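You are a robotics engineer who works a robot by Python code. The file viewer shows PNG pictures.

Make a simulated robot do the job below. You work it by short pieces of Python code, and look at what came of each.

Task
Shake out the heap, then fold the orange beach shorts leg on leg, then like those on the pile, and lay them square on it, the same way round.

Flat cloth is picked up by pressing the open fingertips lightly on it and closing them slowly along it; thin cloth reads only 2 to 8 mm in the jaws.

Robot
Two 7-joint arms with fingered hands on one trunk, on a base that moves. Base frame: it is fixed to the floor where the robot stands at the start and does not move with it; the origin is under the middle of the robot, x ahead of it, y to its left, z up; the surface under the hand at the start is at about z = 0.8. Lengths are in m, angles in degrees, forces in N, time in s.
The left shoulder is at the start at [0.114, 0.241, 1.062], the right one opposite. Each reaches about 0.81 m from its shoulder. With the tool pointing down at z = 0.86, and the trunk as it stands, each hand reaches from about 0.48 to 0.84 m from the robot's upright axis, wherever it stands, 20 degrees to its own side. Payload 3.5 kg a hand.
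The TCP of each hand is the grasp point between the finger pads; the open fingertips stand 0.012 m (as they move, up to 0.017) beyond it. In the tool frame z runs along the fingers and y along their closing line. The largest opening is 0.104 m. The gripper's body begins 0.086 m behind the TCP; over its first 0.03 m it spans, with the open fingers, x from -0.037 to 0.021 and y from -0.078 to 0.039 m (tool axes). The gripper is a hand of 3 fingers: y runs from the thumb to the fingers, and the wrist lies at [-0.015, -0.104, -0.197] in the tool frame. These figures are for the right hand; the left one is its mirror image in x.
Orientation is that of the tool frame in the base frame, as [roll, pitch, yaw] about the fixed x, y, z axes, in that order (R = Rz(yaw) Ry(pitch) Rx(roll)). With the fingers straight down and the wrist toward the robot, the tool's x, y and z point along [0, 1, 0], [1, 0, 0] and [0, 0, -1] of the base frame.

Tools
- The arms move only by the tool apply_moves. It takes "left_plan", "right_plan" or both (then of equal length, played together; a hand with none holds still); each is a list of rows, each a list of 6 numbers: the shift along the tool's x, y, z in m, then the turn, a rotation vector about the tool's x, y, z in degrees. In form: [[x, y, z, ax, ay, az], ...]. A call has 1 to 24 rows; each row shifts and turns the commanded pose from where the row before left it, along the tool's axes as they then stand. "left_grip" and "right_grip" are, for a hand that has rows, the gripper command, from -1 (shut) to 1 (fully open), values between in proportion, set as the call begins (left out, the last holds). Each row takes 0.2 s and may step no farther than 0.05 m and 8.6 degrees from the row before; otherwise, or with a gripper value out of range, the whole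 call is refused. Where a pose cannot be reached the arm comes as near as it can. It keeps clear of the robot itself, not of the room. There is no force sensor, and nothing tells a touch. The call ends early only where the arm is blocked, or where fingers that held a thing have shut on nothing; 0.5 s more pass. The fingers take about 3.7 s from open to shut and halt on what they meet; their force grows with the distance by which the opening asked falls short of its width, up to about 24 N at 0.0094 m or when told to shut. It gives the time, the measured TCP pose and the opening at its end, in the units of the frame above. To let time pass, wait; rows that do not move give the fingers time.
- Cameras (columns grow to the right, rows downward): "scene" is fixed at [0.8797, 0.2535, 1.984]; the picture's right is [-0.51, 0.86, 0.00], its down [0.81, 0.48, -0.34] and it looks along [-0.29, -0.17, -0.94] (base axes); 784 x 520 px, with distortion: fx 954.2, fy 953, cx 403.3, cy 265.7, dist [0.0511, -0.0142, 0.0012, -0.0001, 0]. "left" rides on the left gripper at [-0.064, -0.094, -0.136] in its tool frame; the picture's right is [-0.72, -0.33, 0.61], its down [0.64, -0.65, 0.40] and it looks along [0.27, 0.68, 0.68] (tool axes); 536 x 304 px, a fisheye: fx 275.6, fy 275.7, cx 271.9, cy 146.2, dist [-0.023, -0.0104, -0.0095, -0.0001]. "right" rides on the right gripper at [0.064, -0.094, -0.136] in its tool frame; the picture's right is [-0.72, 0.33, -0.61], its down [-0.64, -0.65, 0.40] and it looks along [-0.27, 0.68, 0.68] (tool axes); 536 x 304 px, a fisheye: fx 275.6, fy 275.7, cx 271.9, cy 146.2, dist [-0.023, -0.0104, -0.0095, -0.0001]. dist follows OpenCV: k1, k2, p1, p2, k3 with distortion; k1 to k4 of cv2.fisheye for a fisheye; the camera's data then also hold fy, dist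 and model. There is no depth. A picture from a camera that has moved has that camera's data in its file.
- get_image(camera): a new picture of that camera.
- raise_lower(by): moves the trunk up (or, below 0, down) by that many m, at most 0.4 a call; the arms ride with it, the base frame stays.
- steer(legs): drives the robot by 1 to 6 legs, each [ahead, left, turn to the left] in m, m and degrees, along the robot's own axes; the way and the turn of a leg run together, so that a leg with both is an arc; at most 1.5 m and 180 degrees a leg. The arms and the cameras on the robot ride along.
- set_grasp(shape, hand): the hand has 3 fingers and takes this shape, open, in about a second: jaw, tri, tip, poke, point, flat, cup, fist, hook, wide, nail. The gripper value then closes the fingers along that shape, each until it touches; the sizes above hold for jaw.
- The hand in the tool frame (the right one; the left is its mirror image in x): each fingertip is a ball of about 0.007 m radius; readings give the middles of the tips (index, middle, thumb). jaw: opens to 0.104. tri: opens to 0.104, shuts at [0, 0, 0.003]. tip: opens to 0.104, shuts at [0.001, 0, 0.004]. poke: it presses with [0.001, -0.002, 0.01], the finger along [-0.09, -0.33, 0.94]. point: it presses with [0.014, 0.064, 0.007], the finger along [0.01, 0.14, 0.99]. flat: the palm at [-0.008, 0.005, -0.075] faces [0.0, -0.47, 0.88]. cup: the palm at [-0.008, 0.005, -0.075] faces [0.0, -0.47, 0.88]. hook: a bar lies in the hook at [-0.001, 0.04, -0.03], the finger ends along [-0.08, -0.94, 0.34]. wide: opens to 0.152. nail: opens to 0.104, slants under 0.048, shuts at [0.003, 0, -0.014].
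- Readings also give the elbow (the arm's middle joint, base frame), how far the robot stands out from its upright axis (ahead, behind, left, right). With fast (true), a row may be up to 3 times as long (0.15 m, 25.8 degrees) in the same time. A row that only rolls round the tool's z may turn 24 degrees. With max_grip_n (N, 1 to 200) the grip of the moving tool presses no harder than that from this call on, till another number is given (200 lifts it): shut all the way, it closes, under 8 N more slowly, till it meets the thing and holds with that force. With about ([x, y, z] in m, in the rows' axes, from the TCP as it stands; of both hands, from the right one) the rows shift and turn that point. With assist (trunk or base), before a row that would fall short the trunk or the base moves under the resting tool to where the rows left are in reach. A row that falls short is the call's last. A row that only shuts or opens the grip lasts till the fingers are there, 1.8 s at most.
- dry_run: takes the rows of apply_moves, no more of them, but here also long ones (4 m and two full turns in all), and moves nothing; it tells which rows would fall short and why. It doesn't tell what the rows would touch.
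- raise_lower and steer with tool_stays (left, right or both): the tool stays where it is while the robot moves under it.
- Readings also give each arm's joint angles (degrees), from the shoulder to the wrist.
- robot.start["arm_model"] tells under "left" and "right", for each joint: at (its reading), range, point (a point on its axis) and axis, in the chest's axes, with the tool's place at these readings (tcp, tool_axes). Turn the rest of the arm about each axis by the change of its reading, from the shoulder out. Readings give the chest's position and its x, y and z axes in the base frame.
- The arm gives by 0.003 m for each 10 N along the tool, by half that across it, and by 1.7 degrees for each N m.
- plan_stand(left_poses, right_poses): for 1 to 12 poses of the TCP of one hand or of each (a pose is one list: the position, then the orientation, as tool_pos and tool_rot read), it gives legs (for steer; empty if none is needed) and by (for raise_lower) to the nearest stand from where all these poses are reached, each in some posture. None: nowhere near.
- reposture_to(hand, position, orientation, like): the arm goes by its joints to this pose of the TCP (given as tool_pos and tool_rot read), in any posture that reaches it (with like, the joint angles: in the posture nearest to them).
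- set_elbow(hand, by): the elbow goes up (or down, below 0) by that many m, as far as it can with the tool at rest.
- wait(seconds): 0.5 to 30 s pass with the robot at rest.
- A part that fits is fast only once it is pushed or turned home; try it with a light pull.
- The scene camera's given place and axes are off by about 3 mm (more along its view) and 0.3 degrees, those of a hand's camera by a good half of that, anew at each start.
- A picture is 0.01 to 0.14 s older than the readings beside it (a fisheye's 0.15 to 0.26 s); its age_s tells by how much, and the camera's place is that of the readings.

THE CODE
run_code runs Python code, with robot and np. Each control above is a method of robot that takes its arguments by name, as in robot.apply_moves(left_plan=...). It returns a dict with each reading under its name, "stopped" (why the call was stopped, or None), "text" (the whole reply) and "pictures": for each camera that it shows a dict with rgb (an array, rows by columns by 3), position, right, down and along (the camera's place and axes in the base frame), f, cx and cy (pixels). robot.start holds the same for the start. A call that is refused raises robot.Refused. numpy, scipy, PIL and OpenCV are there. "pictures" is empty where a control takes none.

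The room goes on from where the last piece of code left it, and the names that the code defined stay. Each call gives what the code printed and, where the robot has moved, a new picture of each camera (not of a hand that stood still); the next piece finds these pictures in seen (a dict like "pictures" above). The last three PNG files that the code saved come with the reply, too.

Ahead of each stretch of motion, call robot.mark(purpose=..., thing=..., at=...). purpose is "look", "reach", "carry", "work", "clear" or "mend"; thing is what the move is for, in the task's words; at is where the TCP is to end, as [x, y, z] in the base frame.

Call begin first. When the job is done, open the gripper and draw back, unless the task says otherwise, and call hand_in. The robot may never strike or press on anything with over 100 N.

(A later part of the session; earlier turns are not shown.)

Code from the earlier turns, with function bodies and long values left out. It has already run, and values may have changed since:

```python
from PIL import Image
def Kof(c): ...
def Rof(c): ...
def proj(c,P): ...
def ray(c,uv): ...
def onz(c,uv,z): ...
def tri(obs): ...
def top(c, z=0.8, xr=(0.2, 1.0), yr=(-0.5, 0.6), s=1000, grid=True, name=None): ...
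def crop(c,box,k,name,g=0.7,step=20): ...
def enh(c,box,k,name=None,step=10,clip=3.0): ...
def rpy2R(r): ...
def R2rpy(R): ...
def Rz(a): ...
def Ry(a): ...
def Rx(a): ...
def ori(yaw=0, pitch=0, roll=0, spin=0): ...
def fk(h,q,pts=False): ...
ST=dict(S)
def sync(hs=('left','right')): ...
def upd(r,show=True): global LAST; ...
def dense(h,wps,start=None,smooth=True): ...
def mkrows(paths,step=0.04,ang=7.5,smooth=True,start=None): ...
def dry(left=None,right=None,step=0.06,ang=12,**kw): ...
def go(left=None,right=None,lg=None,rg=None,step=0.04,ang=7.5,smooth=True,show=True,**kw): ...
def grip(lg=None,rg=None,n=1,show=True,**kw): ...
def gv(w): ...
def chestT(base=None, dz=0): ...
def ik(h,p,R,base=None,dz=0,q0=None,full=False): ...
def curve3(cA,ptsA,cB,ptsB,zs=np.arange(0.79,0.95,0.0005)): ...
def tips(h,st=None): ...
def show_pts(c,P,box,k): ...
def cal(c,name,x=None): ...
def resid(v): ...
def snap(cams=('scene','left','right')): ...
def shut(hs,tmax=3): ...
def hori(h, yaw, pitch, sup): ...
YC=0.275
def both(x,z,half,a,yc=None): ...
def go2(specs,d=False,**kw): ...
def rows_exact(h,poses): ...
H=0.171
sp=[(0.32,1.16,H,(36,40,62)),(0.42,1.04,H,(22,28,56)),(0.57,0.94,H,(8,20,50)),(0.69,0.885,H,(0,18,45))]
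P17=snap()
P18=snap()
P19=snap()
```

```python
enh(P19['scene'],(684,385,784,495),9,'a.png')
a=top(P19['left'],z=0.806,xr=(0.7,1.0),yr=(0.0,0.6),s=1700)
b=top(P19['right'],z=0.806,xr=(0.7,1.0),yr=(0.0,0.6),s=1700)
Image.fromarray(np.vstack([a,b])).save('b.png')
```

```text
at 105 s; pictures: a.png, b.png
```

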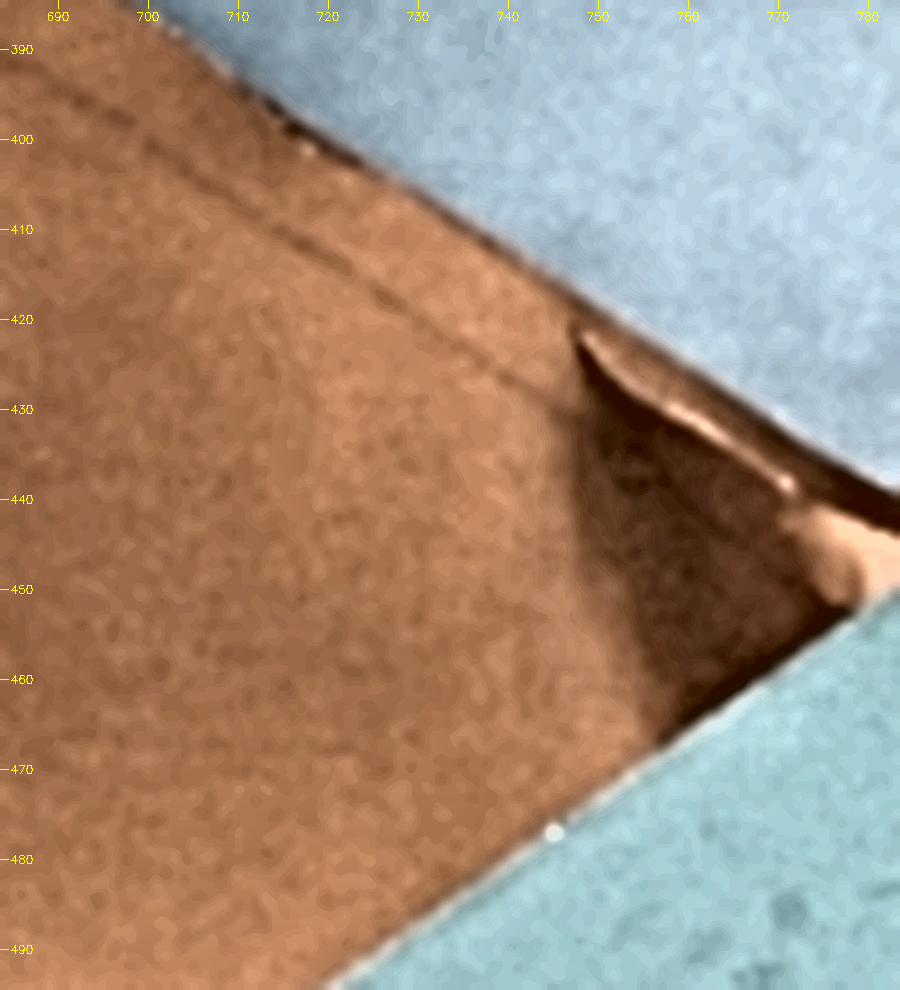

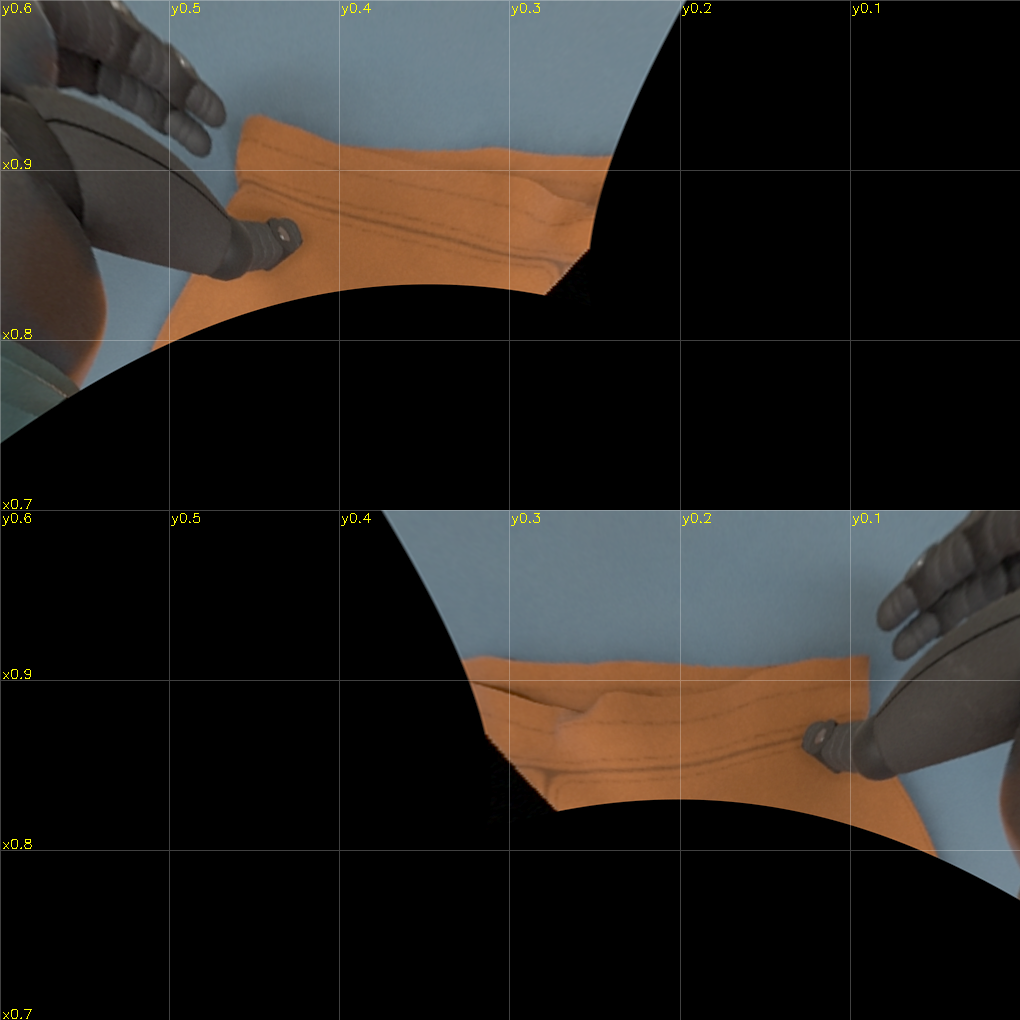

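```python
def lean(R,fw=0,left=0): return Rx(left)@Ry(-fw)@R
for b in[(0.06,0.15,0),(0.08,0.15,0),(0.08,0.25,-20),(0.08,0.28,-30)]:
    print(b)
    for R in(lean(ori(-90),15),lean(ori(-70),15),lean(ori(-60),15)):
        ik('left',(0.885,0.115,0.812),R,b)
    ik('right',(0.46,0.005,0.812),ori(90),b,q0=[100,60,-85,110,90,-50,0])
    ik('right',(0.46,0.005,0.812),ori(65),b,q0=[100,60,-85,110,90,-50,0])
print('end')
for b in[(0.08,0.30,0),(0.08,0.40,0),(0.08,0.45,-15),(0.08,0.55,-30)]:
    print(b)
    for R in(lean(ori(-90),15),lean(ori(-70),15)):
        ik('left',(0.895,0.44,0.82),R,b)
    ik('right',(0.48,0.575,0.82),ori(90),b,q0=[100,20,-85,110,90,-50,0])
```

```text
(0.06, 0.15, 0)
left [0.88 0.12 0.81] err 0.055 17.9 q [ 98. -10. -95.  11. 127. -42. -88.] el [0.46 0.31 1.02] wr [0.73 0.24 0.99]
left [0.88 0.12 0.81] err 0.043 12.8 q [ 97. -11. -86.  11. 113. -35. -68.] el [0.46 0.31 1.02] wr [0.73 0.23 0.98]
left [0.88 0.12 0.81] err 0.037 10.5 q [ 96. -11. -86.  11. 107. -31. -55.] el [0.46 0.3  1.02] wr [0.73 0.22 0.98]
right [0.46 0.   0.81] err 0.000 0.0 q [ 83.  61. -76. 128.  95. -59. -29.] el [ 0.33 -0.34  1.  ] wr [ 0.48 -0.1   1.01]
right [0.46 0.   0.81] err 0.000 0.0 q [ 82.  65. -77. 138.  72. -55.   9.] el [ 0.32 -0.35  1.01] wr [ 0.43 -0.1   1.01]
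(0.08, 0.15, 0)
left [0.88 0.12 0.81] err 0.044 15.1 q [ 99. -10. -96.  11. 128. -44. -87.] el [0.48 0.31 1.03] wr [0.75 0.23 0.99]
left [0.88 0.12 0.81] err 0.032 10.0 q [ 97. -11. -85.  11. 111. -38. -67.] el [0.48 0.31 1.02] wr [0.75 0.23 0.98]
left [0.88 0.12 0.81] err 0.026 7.7 q [ 96. -12. -84.  11. 106. -34. -54.] el [0.48 0.3  1.02] wr [0.75 0.22 0.98]
right [0.46 0.   0.81] err 0.000 0.0 q [ 83.  63. -77. 133.  93. -58. -26.] el [ 0.35 -0.35  1.01] wr [ 0.48 -0.1   1.01]
right [0.46 0.   0.81] err 0.000 0.0 q [ 81.  67. -77. 143.  70. -55.  12.] el [ 0.33 -0.36  1.01] wr [ 0.43 -0.1   1.01]
(0.08, 0.25, -20)
left [0.88 0.12 0.81] err 0.016 6.1 q [ 98.   4. -80.  11. 111. -52. -79.] el [0.55 0.33 1.03] wr [0.81 0.23 1.  ]
left [0.88 0.12 0.81] err 0.003 1.1 q [ 97.   3. -73.  11.  98. -46. -58.] el [0.55 0.32 1.03] wr [0.81 0.22 1.  ]
left [0.88 0.12 0.81] err 0.000 0.0 q [ 93.  10. -69.  29.  77. -43. -32.] el [0.56 0.36 1.01] wr [0.8  0.21 0.99]
right [0.46 0.   0.81] err 0.000 0.0 q [ 87.  44. -76. 109. 105. -70. -51.] el [ 0.25 -0.27  0.99] wr [ 0.48 -0.1   1.01]
right [0.46 0.   0.81] err 0.000 0.0 q [ 86.  50. -78. 120.  90. -58. -19.] el [ 0.22 -0.29  1.  ] wr [ 0.43 -0.1   1.01]
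(0.08, 0.28, -30)
left [0.88 0.12 0.81] err 0.003 1.3 q [ 98.  14. -73.  11. 105. -58. -78.] el [0.58 0.32 1.03] wr [0.84 0.22 1.01]
left [0.88 0.12 0.81] err 0.000 0.0 q [ 91.  27. -67.  44.  79. -48. -35.] el [0.59 0.39 1.  ] wr [0.81 0.22 1.  ]
left [0.88 0.12 0.81] err 0.000 0.0 q [ 91.  30. -73.  52.  71. -44. -13.] el [0.6  0.41 1.  ] wr [0.8  0.21 0.99]
right [0.46 0.   0.81] err 0.000 0.0 q [ 89.  30. -78.  95. 108. -75. -60.] el [ 0.23 -0.23  0.99] wr [ 0.48 -0.1   1.01]
right [0.46 0.   0.81] err 0.000 0.0 q [ 88.  37. -78. 107.  95. -63. -30.] el [ 0.19 -0.25  0.99] wr [ 0.43 -0.1   1.01]
end
(0.08, 0.3, 0)
left [0.9  0.44 0.82] err 0.034 13.2 q [ 100.    5.  -90.   11.  127.  -57. -100.] el [0.5  0.54 1.03] wr [0.77 0.54 1.01]
left [0.9  0.44 0.82] err 0.021 7.8 q [ 98.   5. -81.  11. 118. -50. -82.] el [0.5  0.54 1.03] wr [0.77 0.54 1.  ]
right [0.48 0.57 0.82] err 0.000 0.0 q [ 95. -21. -88.  69.  79. -55.  -1.] el [0.46 0.19 1.01] wr [0.5  0.47 1.02]
(0.08, 0.4, 0)
left [0.9  0.44 0.82] err 0.039 14.3 q [100.  -4. -98.  11. 132. -50. -93.] el [0.49 0.59 1.03] wr [0.77 0.55 1.  ]
left [0.9  0.44 0.82] err 0.026 9.0 q [ 98.  -4. -85.  11. 117. -43. -74.] el [0.49 0.59 1.03] wr [0.77 0.54 0.99]
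right [0.48 0.57 0.82] err 0.000 0.0 q [ 94.  -1. -87.  95.  75. -57.   6.] el [0.49 0.19 1.  ] wr [0.5  0.47 1.02]
(0.08, 0.45, -15)
left [0.9  0.44 0.82] err 0.014 5.5 q [ 99.  10. -82.  11. 117. -59. -89.] el [0.55 0.6  1.04] wr [0.82 0.55 1.01]
left [0.9  0.44 0.82] err 0.000 0.1 q [ 97.   9. -60.  13.  92. -54. -69.] el [0.55 0.6  1.03] wr [0.82 0.54 1.  ]
right [0.48 0.57 0.82] err 0.000 0.0 q [ 93. -12. -87.  86.  84. -58. -10.] el [0.43 0.2  1.  ] wr [0.5  0.47 1.02]
(0.08, 0.55, -30)
left [0.9  0.44 0.82] err 0.000 0.0 q [ 96.  20. -53.  16.  87. -65. -80.] el [0.59 0.63 1.03] wr [0.86 0.54 1.01]
left [0.9  0.44 0.82] err 0.000 0.0 q [ 90.  36. -68.  50.  84. -49. -37.] el [0.6  0.71 1.  ] wr [0.82 0.54 1.  ]
right [0.48 0.57 0.82] err 0.000 0.0 q [ 93. -14. -86.  82.  94. -62. -29.] el [0.35 0.23 1.  ] wr [0.5  0.47 1.02]
at 105 s; pictures: none, as the robot has not moved
```

```python
import itertools
for by,hd in itertools.product((0.33,0.38,0.43,0.48),(-15,-22,-30)):
    b=(0.09,by,hd);o=[]
    for h,p,R,q0 in[('left',(0.885,0.115,0.812),lean(ori(-65),18),None),('left',(0.895,0.44,0.825),lean(ori(-80),18),None),('right',(0.46,0.005,0.812),ori(80),[100,30,-85,100,90,-50,0]),('right',(0.48,0.565,0.825),ori(90),[95,-10,-85,80,90,-50,0]),('right',(0.47,0.29,1.07),ori(85),[120,20,-85,110,90,-90,0])]:
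        q,e,ea,W=ik(h,p,R,b,0,q0,full=True);o.append('%.3f/%2.0f j2 %3.0f j4 %3.0f j6 %4.0f'%(e,ea,q[1],q[3],q[5]))
    print(b,' | '.join(o))
```

```text
(0.09, 0.33, -15) 0.023/ 6 j2 -11 j4  11 j6  -30 | 0.000/ 0 j2  30 j4  35 j6  -65 | 0.000/ 0 j2  66 j4 114 j6  -68 | 0.022/ 8 j2 -23 j4  76 j6  -48 | 0.000/ 0 j2  14 j4 102 j6  -78
(0.09, 0.33, -22) 0.005/ 2 j2  -3 j4  11 j6  -38 | 0.000/ 0 j2  49 j4  51 j6  -59 | 0.000/ 0 j2  53 j4 107 j6  -71 | 0.043/15 j2 -23 j4  80 j6  -43 | 0.000/ 0 j2   5 j4  93 j6  -77
(0.09, 0.33, -30) 0.000/ 0 j2  22 j4  45 j6  -42 | 0.000/ 0 j2  65 j4  62 j6  -55 | 0.000/ 0 j2  39 j4  98 j6  -73 | 0.069/22 j2 -23 j4  85 j6  -40 | 0.000/ 0 j2  -5 j4  83 j6  -77
(0.09, 0.38, -15) 0.041/10 j2 -14 j4  11 j6  -25 | 0.000/ 0 j2  25 j4  34 j6  -62 | 0.000/ 0 j2  69 j4 107 j6  -72 | 0.000/ 0 j2 -23 j4  75 j6  -57 | 0.000/ 0 j2  23 j4 105 j6  -80
(0.09, 0.38, -22) 0.020/ 6 j2  -7 j4  11 j6  -31 | 0.000/ 0 j2  44 j4  52 j6  -57 | 0.000/ 0 j2  56 j4 101 j6  -75 | 0.020/ 7 j2 -23 j4  79 j6  -49 | 0.000/ 0 j2  13 j4  97 j6  -80
(0.09, 0.38, -30) 0.000/ 0 j2   3 j4  13 j6  -39 | 0.000/ 0 j2  61 j4  63 j6  -53 | 0.000/ 0 j2  41 j4  91 j6  -77 | 0.043/15 j2 -23 j4  83 j6  -45 | 0.000/ 0 j2   2 j4  87 j6  -80
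(0.09, 0.43, -15) 0.063/14 j2 -18 j4  11 j6  -22 | 0.000/ 0 j2  17 j4  28 j6  -60 | 0.000/ 0 j2  71 j4  99 j6  -76 | 0.000/ 0 j2 -13 j4  86 j6  -58 | 0.000/ 0 j2  30 j4 106 j6  -83
(0.09, 0.43, -22) 0.040/10 j2 -11 j4  11 j6  -26 | 0.000/ 0 j2  37 j4  50 j6  -56 | 0.000/ 0 j2  58 j4  93 j6  -79 | 0.000/ 0 j2 -22 j4  77 j6  -58 | 0.000/ 0 j2  20 j4  98 j6  -83
(0.09, 0.43, -30) 0.016/ 5 j2  -2 j4  11 j6  -32 | 0.000/ 0 j2  55 j4  63 j6  -52 | 0.000/ 0 j2  43 j4  83 j6  -82 | 0.021/ 8 j2 -23 j4  80 j6  -50 | 0.000/ 0 j2   9 j4  88 j6  -84
(0.09, 0.48, -15) 0.089/17 j2 -21 j4  11 j6  -18 | 0.002/ 1 j2   7 j4  12 j6  -55 | 0.000/ 0 j2  71 j4  89 j6  -82 | 0.000/ 0 j2  -4 j4  95 j6  -59 | 0.000/ 0 j2  38 j4 106 j6  -86
(0.09, 0.48, -22) 0.063/14 j2 -14 j4  11 j6  -22 | 0.000/ 0 j2  30 j4  44 j6  -55 | 0.000/ 0 j2  58 j4  83 j6  -84 | 0.000/ 0 j2 -13 j4  86 j6  -59 | 0.000/ 0 j2  27 j4  98 j6  -86
(0.09, 0.48, -30) 0.037/ 9 j2  -5 j4  11 j6  -26 | 0.000/ 0 j2  48 j4  60 j6  -52 | 0.000/ 0 j2  43 j4  72 j6  -87 | 0.001/ 0 j2 -23 j4  76 j6  -57 | 0.000/ 0 j2  15 j4  88 j6  -87
at 105 s; pictures: none, as the robot has not moved
```

```python
L=[((0.865,0.45,0.90),hori('left',0,16,30)),((0.78,0.44,1.02),lean(ori(-40),10))]
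Rr=[((0.86,0.09,0.90),hori('right',0,16,30)),((0.51,0.06,0.99),ori(75))]
dry(left=L,right=Rr)
robot.mark(purpose='reach',thing='right hem corner of the orange beach shorts',at=[0.51,0.06,0.99])
go(left=L,right=Rr,lg=gv(0.06),rg=gv(0.06),step=0.04,ang=8,smooth='p')
P20=snap()
enh(P20['scene'],(684,385,784,505),8,'a.png')
top(P20['right'],z=0.806,xr=(0.35,1.0),yr=(-0.1,0.7),s=1300,name='b.png')
top(P20['left'],z=0.806,xr=(0.35,1.0),yr=(-0.1,0.7),s=1300,name='c.png')
```

```text
10 rows: every row is in reach
left fingertips at the last pose, as now bent (base frame): [[0.801, 0.414, 1.02], [0.811, 0.427, 1.022], [0.755, 0.461, 1.013]]
right fingertips at the last pose, as now bent (base frame): [[0.513, 0.093, 0.986], [0.529, 0.088, 0.986], [0.501, 0.027, 0.987]]
t 108.1 stopped None base [0.0414, 0.2693, -0.0] chest [0.1362, 0.2717, 1.0684]
  left [0.7793, 0.4399, 1.0199] [172.3, -6.3, 50.2] w 0.0589 q [112.9, 27.0, -73.7, 56.4, 87.7, -65.2, -12.9] el [0.434, 0.624, 1.108]
  right [0.5108, 0.0599, 0.9911] [-179.9, 0.1, 165.1] w 0.0602 q [115.3, 64.1, -77.6, 111.8, 117.7, -74.2, -24.7] el [0.308, -0.228, 1.097]
at 108 s; pictures: scene, right, left, a.png, b.png, c.png
```

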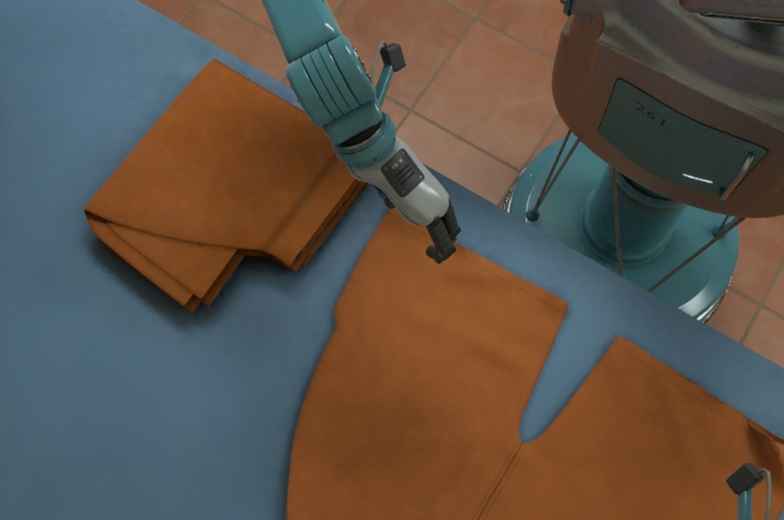

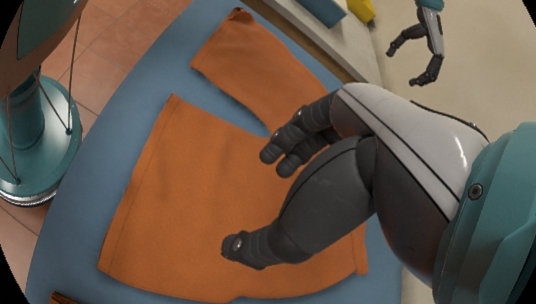

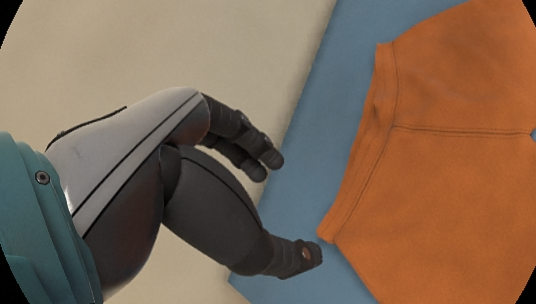

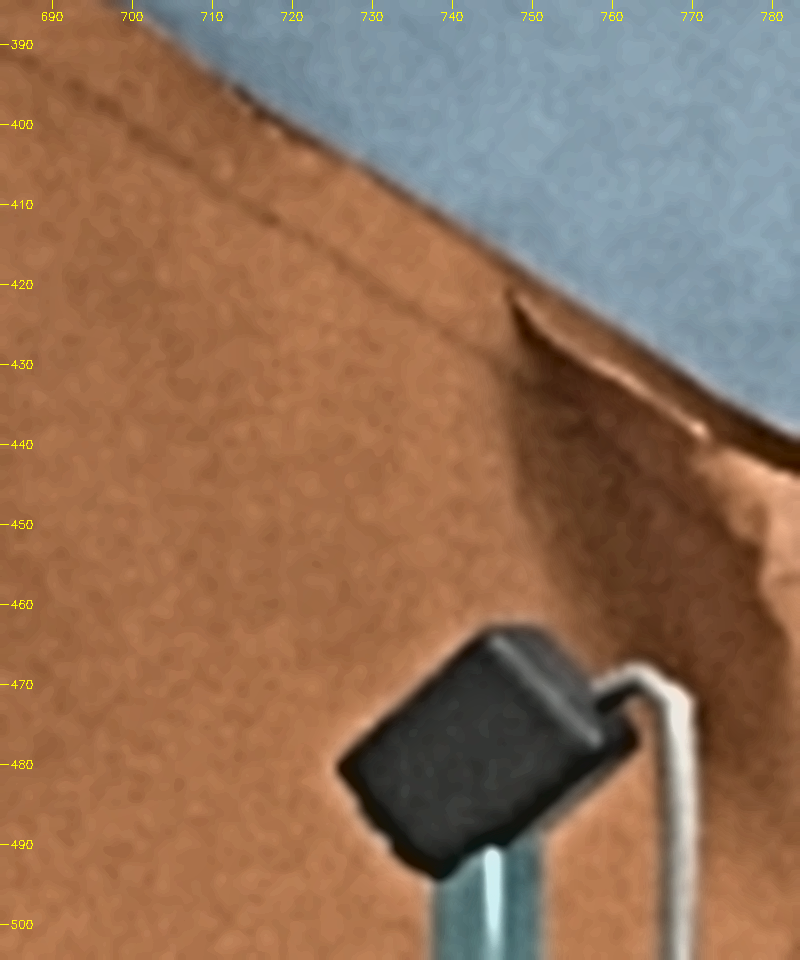

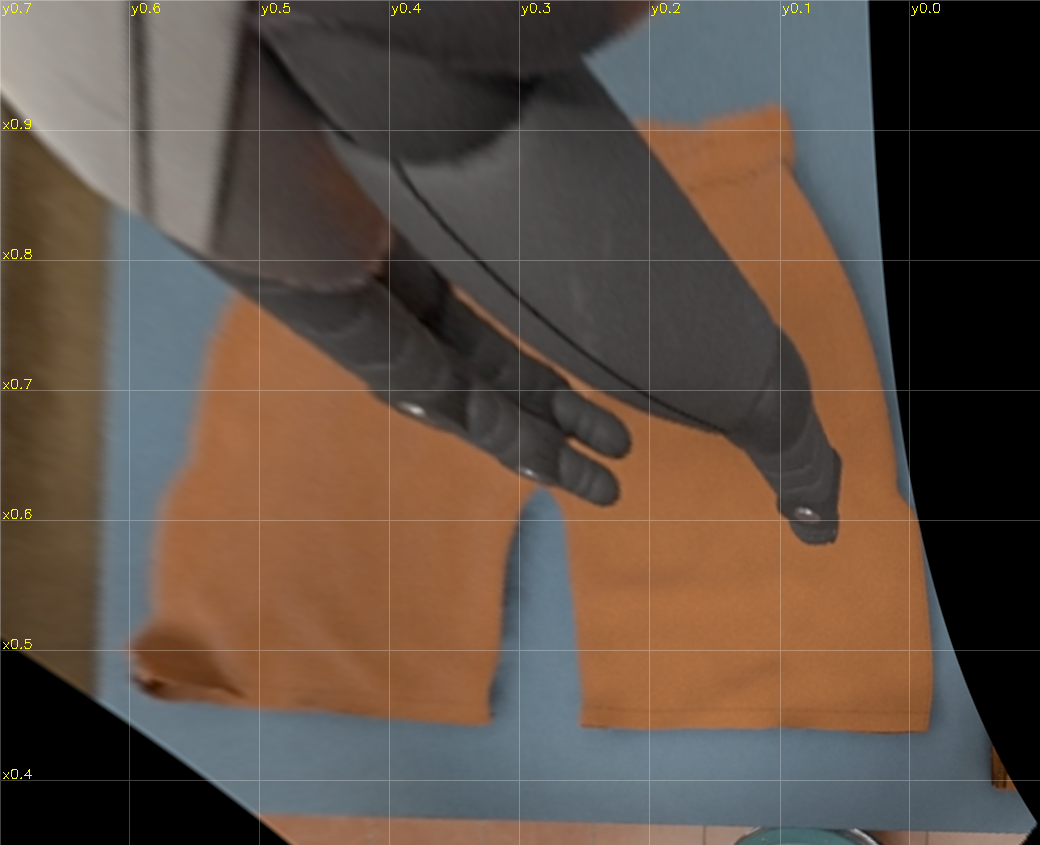

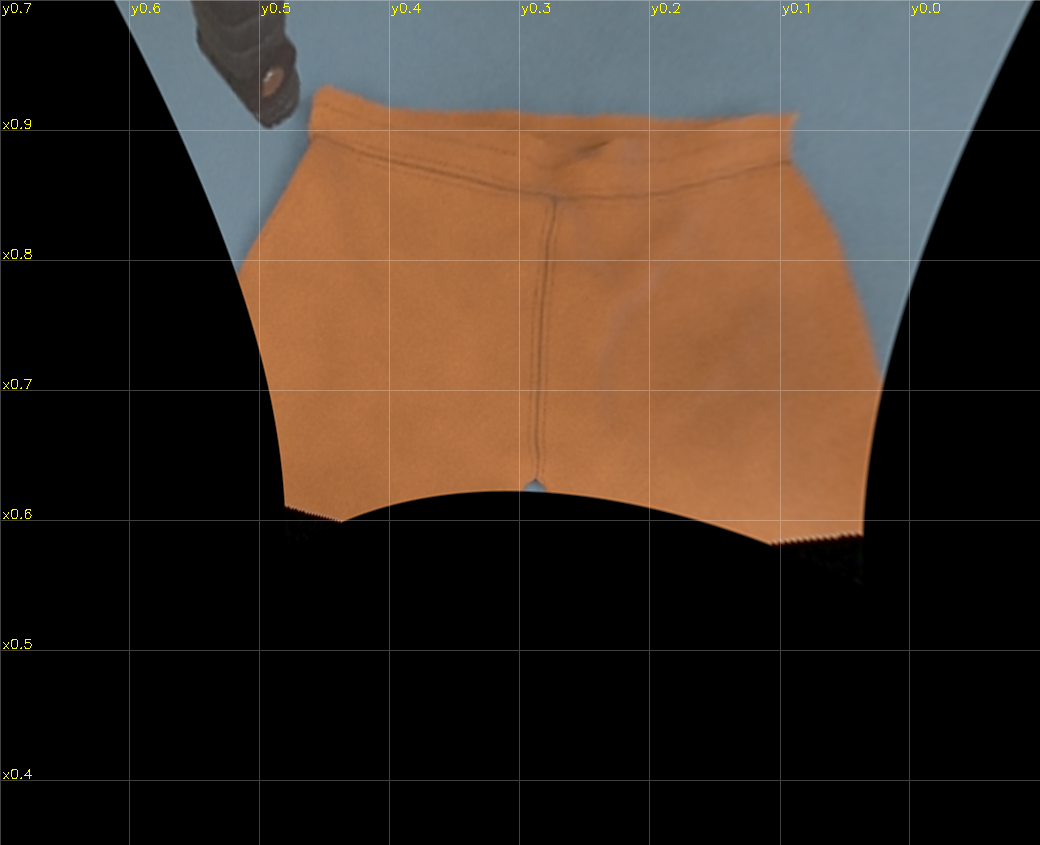

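```python
enh(P20['right'],(190,0,290,60),11,'a.png')
crop(P20['right'],(205,0,275,42),14,'b.png',step=10)
print(tri([(P20['scene'],(772,439)),(P20['right'],(236,10))]))
```

```text
(array([0.47018412, 0.54380055, 0.81892939]), [array([ 2.4, -2.2]), array([0.8, 1.4])])
at 108 s; pictures: a.png, b.png
```

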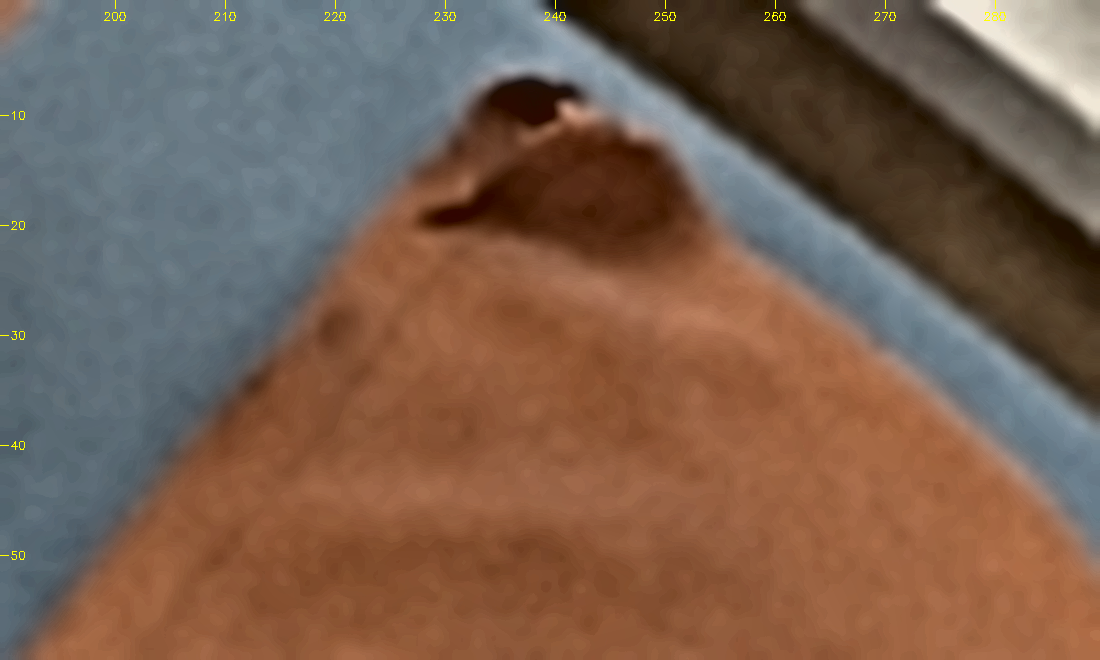

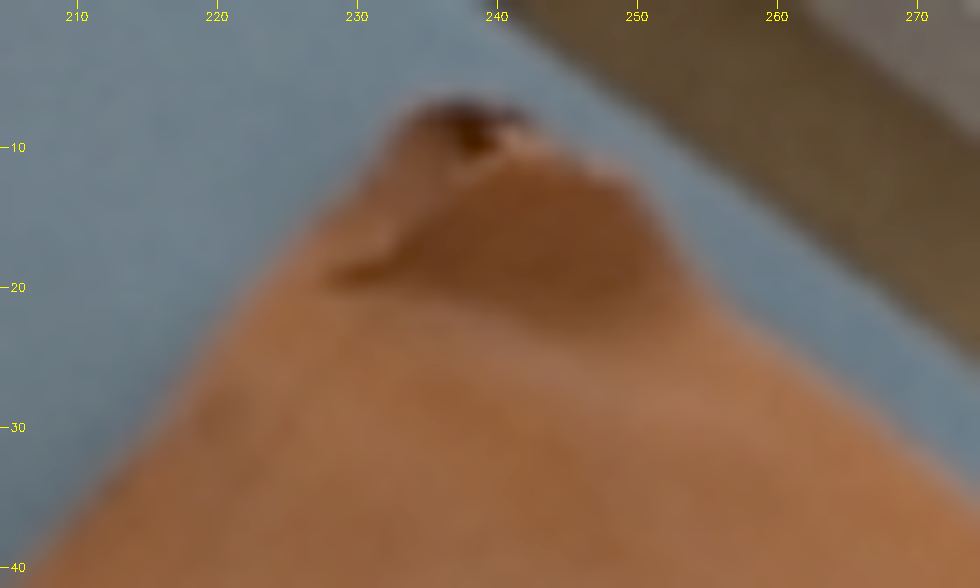

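```python
L=[((0.51,0.585,0.90),ori(-45))]
dry(left=L)
robot.mark(purpose='reach',thing='rolled hem corner of the orange beach shorts',at=[0.51,0.585,0.90])
go(left=L,step=0.045)
P21=snap()
enh(P21['left'],(270,130,500,304),5,'a.png')
enh(P21['scene'],(684,385,784,505),8,'b.png')
```

```text
6 rows: every row is in reach
left fingertips at the last pose, as now bent (base frame): [[0.53, 0.555, 0.896], [0.543, 0.566, 0.896], [0.482, 0.612, 0.897]]
t 110.3 stopped None base [0.0414, 0.2693, -0.0] chest [0.1368, 0.2717, 1.0667]
  left [0.5092, 0.5849, 0.9003] [179.8, -0.2, 45.2] w 0.0589 q [98.5, 86.1, -75.4, 122.5, 99.3, -59.9, -9.4] el [0.206, 0.811, 1.063]
  right [0.5111, 0.0598, 0.9908] [-179.9, 0.0, 165.0] w 0.0602 q [115.5, 64.0, -77.5, 111.7, 117.8, -74.5, -24.5] el [0.309, -0.228, 1.095]
at 110 s; pictures: scene, left, a.png, b.png
```

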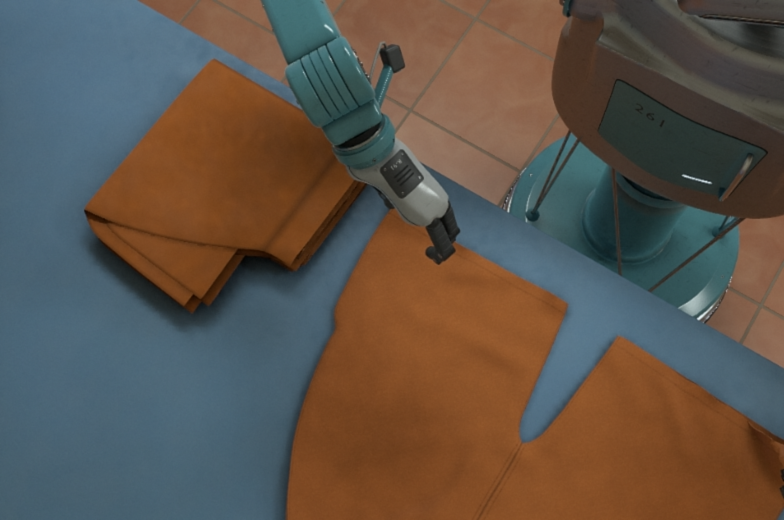

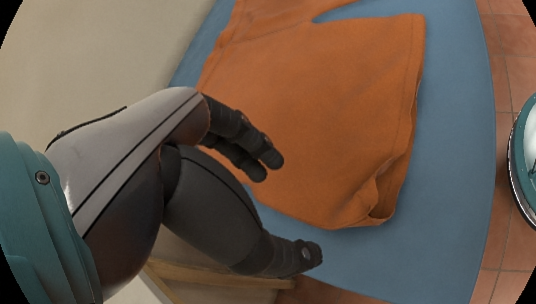

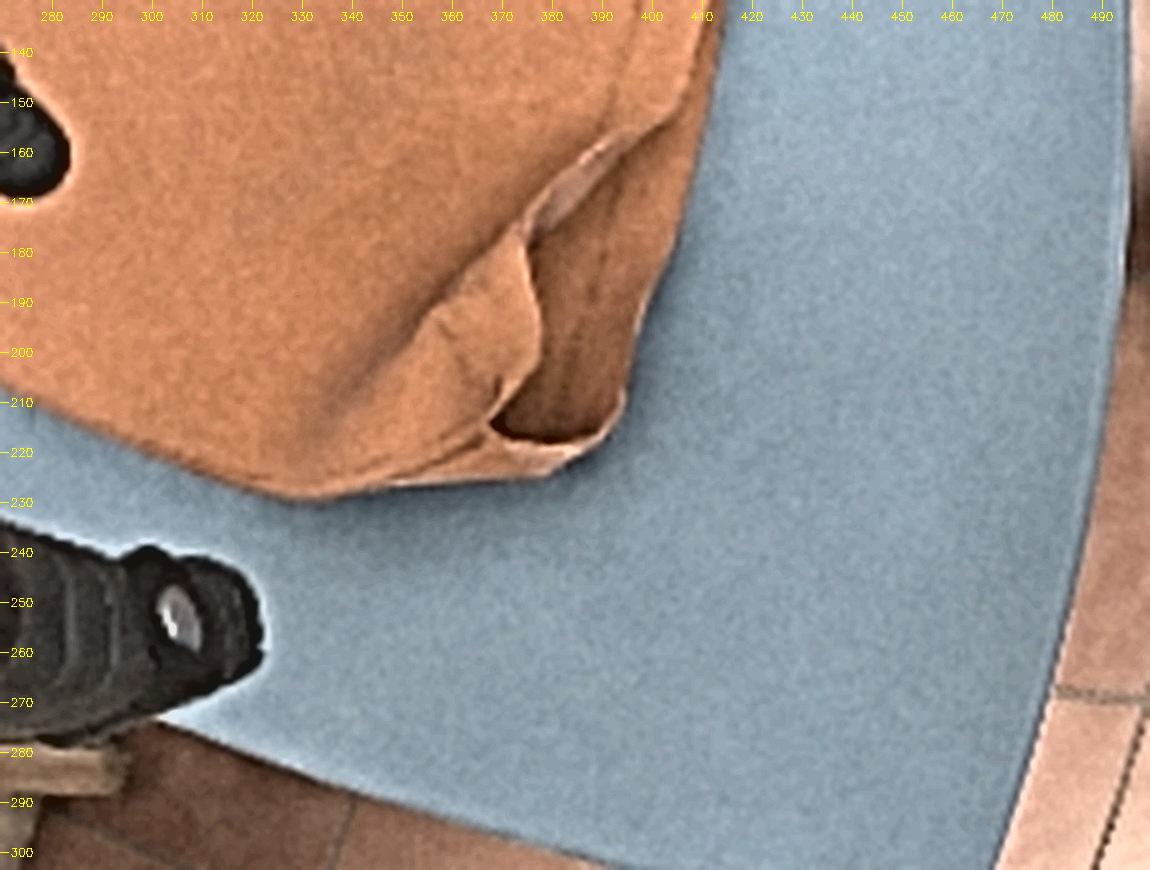

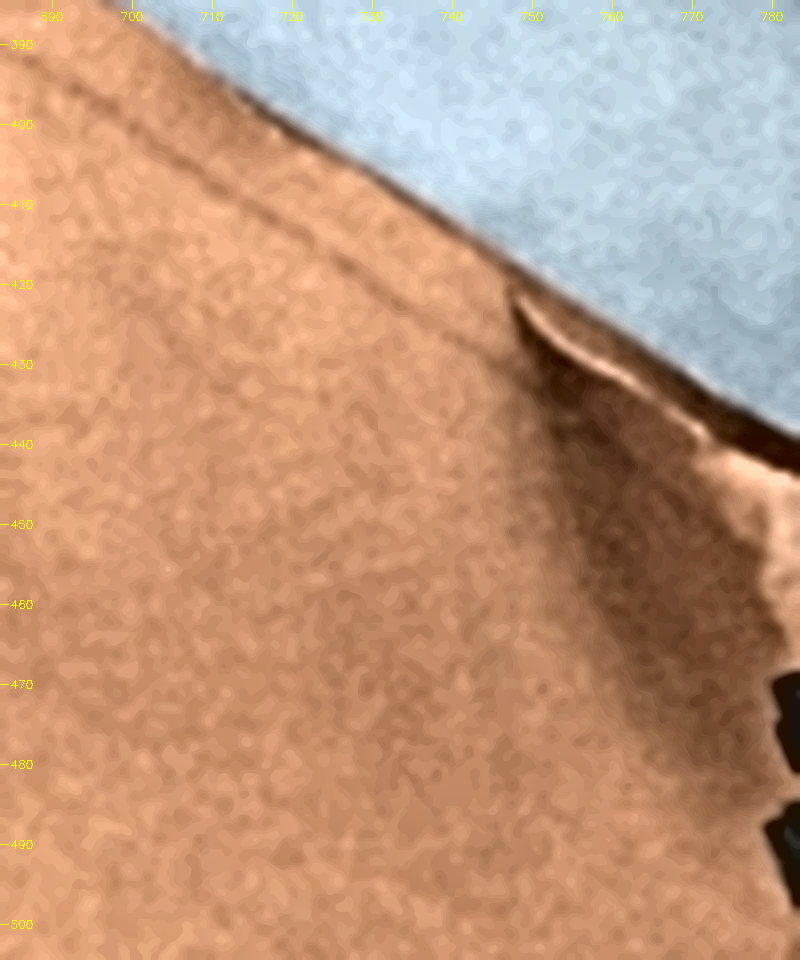

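```python
F={'Linner':[(P20['scene'],(618,336)),(P21['left'],(424,14)),(P20['right'],(190,66))],
'Rinner':[(P20['scene'],(567,305)),(P20['right'],(172,94))],
'Router':[(P18['scene'],(393,206)),(P20['right'],(98,268))],
'crotch':[(P20['scene'],(522,442)),(P20['left'],(529,133)),(P21['left'],(311,21))],
'junction':[(P20['left'],(391,126)),(P19['left'],(521,285)),(P19['right'],(22,274))],
'peak':[(P21['scene'],(772,439)),(P21['left'],(374,176))],
'peak2':[(P21['scene'],(779,452)),(P21['left'],(356,192))],
}
for k,v in F.items():
    p,e=tri(v);print(k,np.round(p,3),e)
for uv in[(367,215),(378,200),(395,210),(378,224),(332,229)]: print(uv,np.round([onz(P21['left'],uv,z)[0] for z in(0.805,0.82,0.835)],3).tolist())
top(P21['left'],z=0.806,xr=(0.38,0.7),yr=(0.3,0.68),s=2500,name='a.png')
```

```text
Linner [0.446 0.327 0.803] [array([-0.1, -0.2]), array([-0.4,  0.2]), array([-0.1, -0.2])]
Rinner [0.442 0.252 0.805] [array([ 0.1, -0. ]), array([0. , 0.1])]
Router [ 0.439 -0.013  0.811] [array([-0.2,  0.1]), array([-0.1, -0.2])]
crotch [0.63  0.285 0.803] [array([-0.5,  1.4]), array([1., 0.]), array([-0.1, -0.2])]
junction [0.842 0.276 0.812] [array([ 2.1, -0. ]), array([ 0.7, -5.5]), array([-0.5,  0.9])]
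peak [0.48  0.541 0.831] [array([1. , 1.7]), array([ 1.8, -2. ])]
peak2 [0.491 0.555 0.834] [array([2. , 2.8]), array([ 2.9, -3.5])]
(367, 215) [[0.491, 0.572, 0.805], [0.485, 0.574, 0.82], [0.479, 0.576, 0.835]]
(378, 200) [[0.483, 0.557, 0.805], [0.478, 0.56, 0.82], [0.472, 0.563, 0.835]]
(395, 210) [[0.465, 0.564, 0.805], [0.461, 0.567, 0.82], [0.457, 0.569, 0.835]]
(378, 224) [[0.478, 0.578, 0.805], [0.473, 0.58, 0.82], [0.468, 0.582, 0.835]]
(332, 229) [[0.522, 0.59, 0.805], [0.514, 0.591, 0.82], [0.506, 0.592, 0.835]]
at 110 s; pictures: a.png
```

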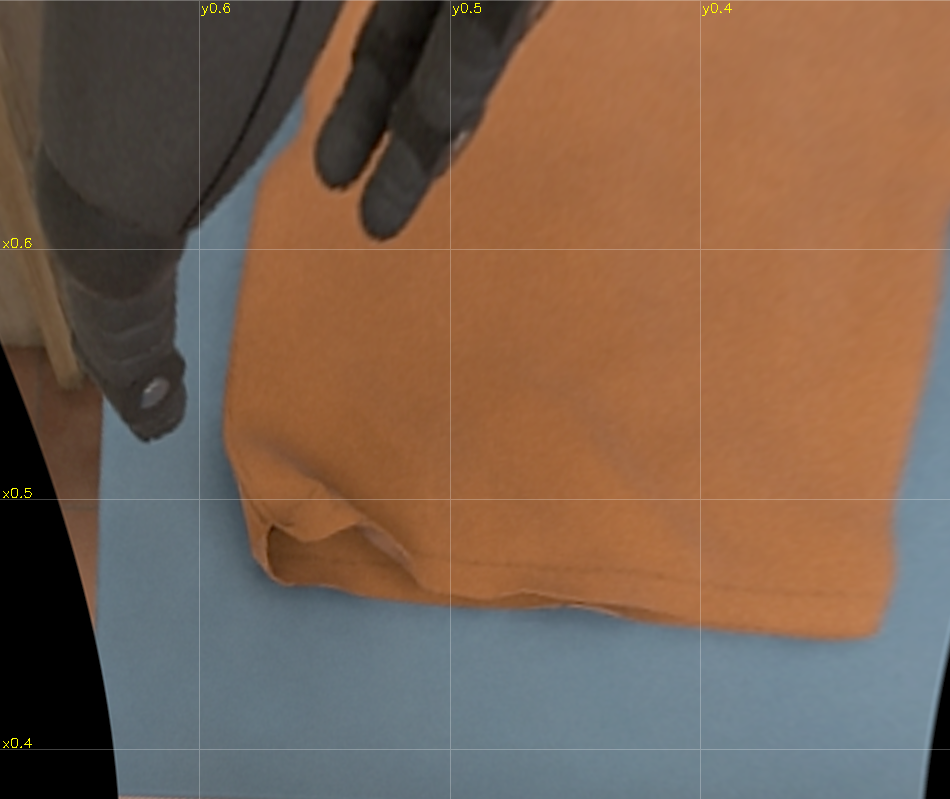

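```python
Rk=ori(-65)
L=[((0.487,0.555,0.85),Rk),((0.484,0.56,0.819),Rk)]
L2=[((0.452,0.632,0.818),Rk),((0.455,0.635,0.87),Rk)]
dry(left=L+L2)
robot.mark(purpose='work',thing='smooth the hem corner of the orange beach shorts',at=[0.452,0.632,0.818])
go(left=L,lg=gv(0.085),step=0.02,show=False)
go(left=L2,step=0.015)
P22=snap()
enh(P22['left'],(270,80,500,304),4.5,'a.png')
top(P22['left'],z=0.806,xr=(0.38,0.7),yr=(0.3,0.68),s=2500,name='b.png')
```

```text
5 rows: every row is in reach
left fingertips at the last pose, as now bent (base frame): [[0.464, 0.6, 0.866], [0.48, 0.606, 0.866], [0.438, 0.669, 0.867]]
t 114.1 stopped None base [0.0414, 0.2693, -0.0] chest [0.1368, 0.2717, 1.0667]
  left [0.4546, 0.6349, 0.8706] [179.8, -0.1, 24.9] w 0.0861 q [89.1, 96.1, -73.7, 117.9, 118.9, -63.0, -49.8] el [0.155, 0.815, 1.07]
  right [0.511, 0.06, 0.9909] [-179.9, 0.0, 165.0] w 0.0602 q [115.6, 64.0, -77.5, 111.7, 117.8, -74.5, -24.5] el [0.309, -0.228, 1.095]
at 114 s; pictures: scene, left, a.png, b.png
```

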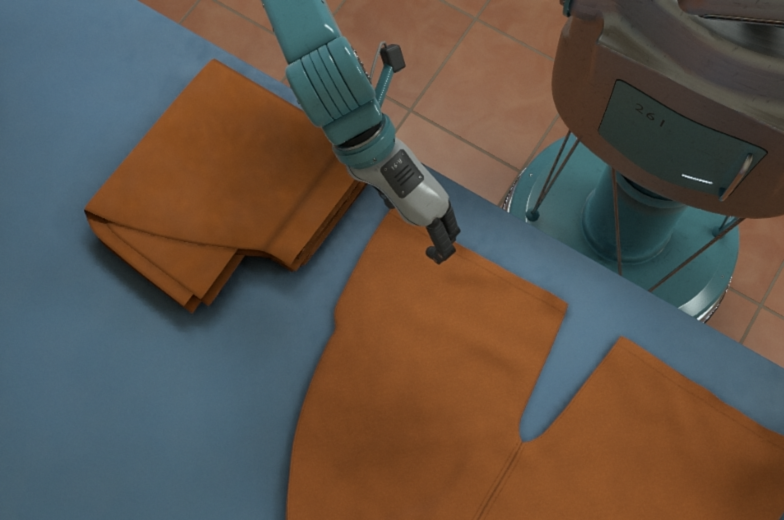

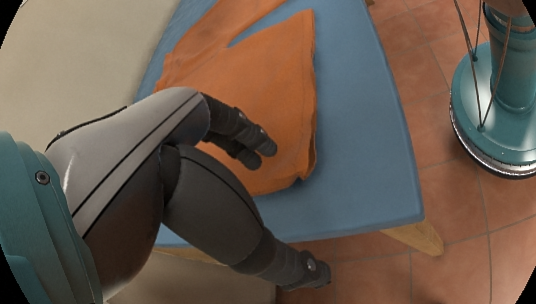

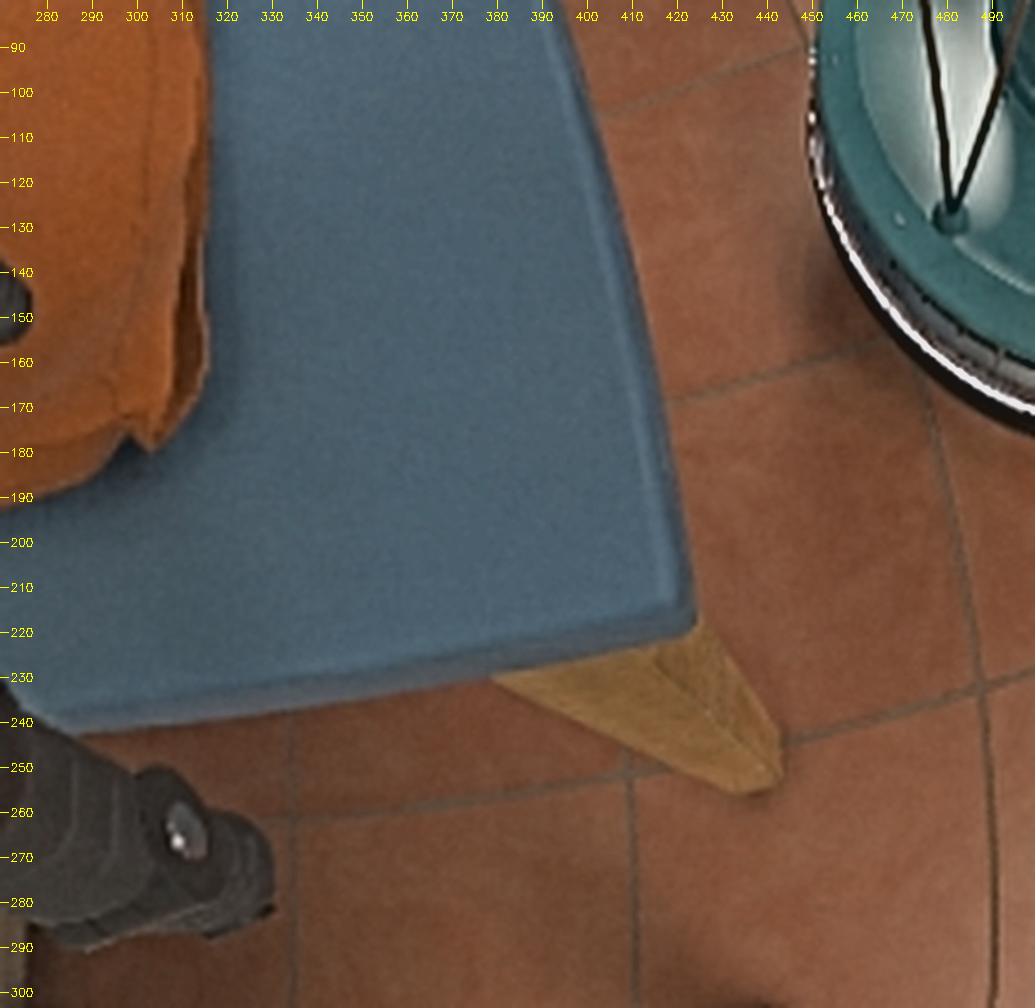

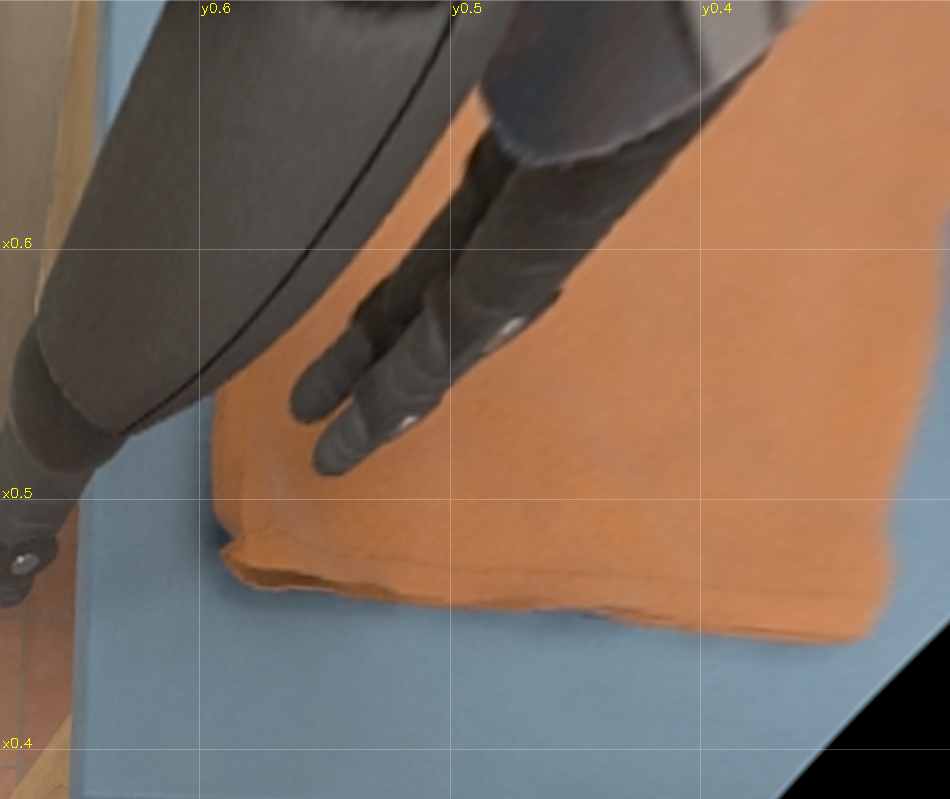

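```python
def steer_to(x,y,hd,**kw):
    bx,by,bh=ST['robot x, y, heading'];th=hd-bh
    d=Rz(-bh-th/2)@np.array([x-bx,y-by,0]);k=np.sinc(np.radians(th/2)/np.pi)
    r=upd(robot.steer(legs=[[float(d[0]/k),float(d[1]/k),float(th)]],**kw));sync();return r
robot.mark(purpose='reach',thing='right waist corner and right hem corner of the orange beach shorts',at=[0.875,0.125,0.88])
steer_to(0.09,0.32,-26)
RLg=lean(ori(-70),15);RRg=ori(80)
L=[((0.868,0.125,0.885),RLg)];Rr=[((0.468,0.005,0.885),RRg)]
dry(left=L+[((0.888,0.11,0.812),RLg)],right=Rr+[((0.465,0.005,0.812),RRg)])
```

```text
t 115.9 stopped None base [0.0861, 0.3214, -25.7] chest [0.1757, 0.2808, 1.0667]
  left [0.6195, 0.4704, 0.8704] [179.8, -0.1, -0.8] w 0.0861 q [89.1, 96.1, -73.7, 117.9, 119.0, -63.0, -49.8] el [0.428, 0.763, 1.07]
  right [0.4203, -0.0718, 0.9907] [-179.9, 0.0, 139.3] w 0.0602 q [115.5, 64.2, -77.5, 112.0, 117.8, -74.4, -24.4] el [0.113, -0.244, 1.095]
9 rows: left hand would fall short: row 9 (row 9: the arm is stretched; short by 0.017 m and 0.0 degrees; the last pose is in reach with the trunk moved by -0.15 m; with assist the robot looks for a place from which the rows are in reach)
left fingertips at the last pose, as now bent (base frame): [[0.9, 0.061, 0.811], [0.916, 0.066, 0.815], [0.872, 0.158, 0.804]]
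right fingertips at the last pose, as now bent (base frame): [[0.466, 0.043, 0.807], [0.483, 0.04, 0.807], [0.459, -0.032, 0.808]]
at 116 s; pictures: scene, right, left
```

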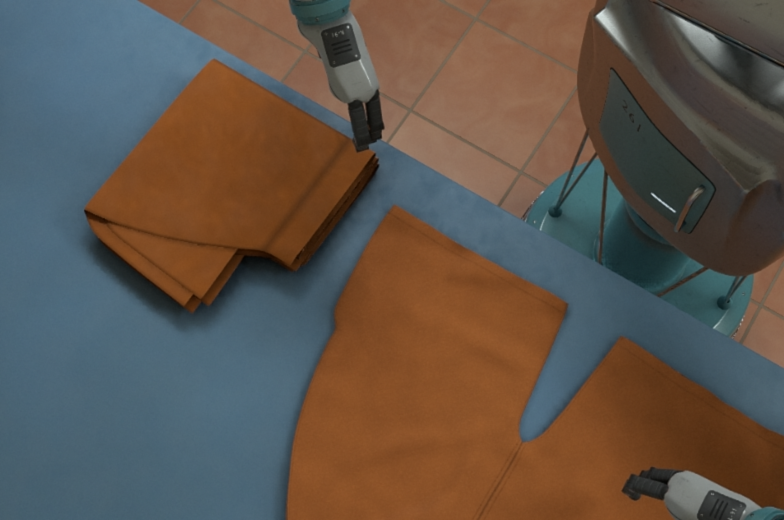

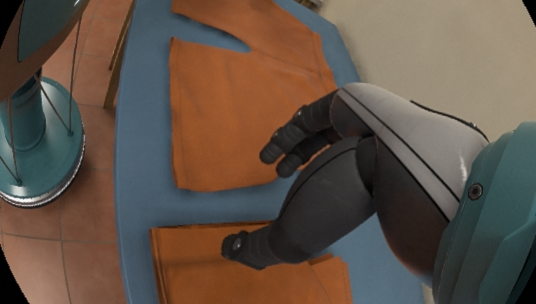

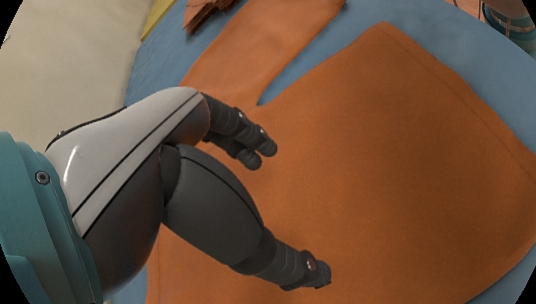

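```python
def ty(R,a): return R@Ry(a)   # lean about the closing line; a>0 tips the fingers toward tool +x
for yaw,a,pit,p in[(-60,20,0,(0.878,0.112,0.812)),(-55,22,0,(0.88,0.112,0.812)),(-60,22,4,(0.88,0.112,0.813)),(-65,25,4,(0.88,0.112,0.813))]:
    R=ty(ori(yaw,pit),a);print(yaw,a,pit,np.round(R[:,2],2))
    dry(left=[((0.868,0.125,0.885),R),(p,R)])
```

```text
-60 20 0 [ 0.3   0.17 -0.94]
9 rows: every row is in reach
left fingertips at the last pose, as now bent (base frame): [[0.9, 0.066, 0.806], [0.914, 0.074, 0.812], [0.854, 0.156, 0.809]]
-55 22 0 [ 0.31  0.21 -0.93]
9 rows: every row is in reach
left fingertips at the last pose, as now bent (base frame): [[0.906, 0.068, 0.806], [0.919, 0.077, 0.812], [0.852, 0.154, 0.809]]
-60 22 4 [ 0.36  0.13 -0.92]
9 rows: every row is in reach
left fingertips at the last pose, as now bent (base frame): [[0.902, 0.066, 0.81], [0.915, 0.074, 0.816], [0.856, 0.156, 0.806]]
-65 25 4 [ 0.41  0.12 -0.9 ]
9 rows: every row is in reach
left fingertips at the last pose, as now bent (base frame): [[0.898, 0.064, 0.81], [0.912, 0.071, 0.817], [0.86, 0.158, 0.806]]
at 116 s; pictures: scene
```

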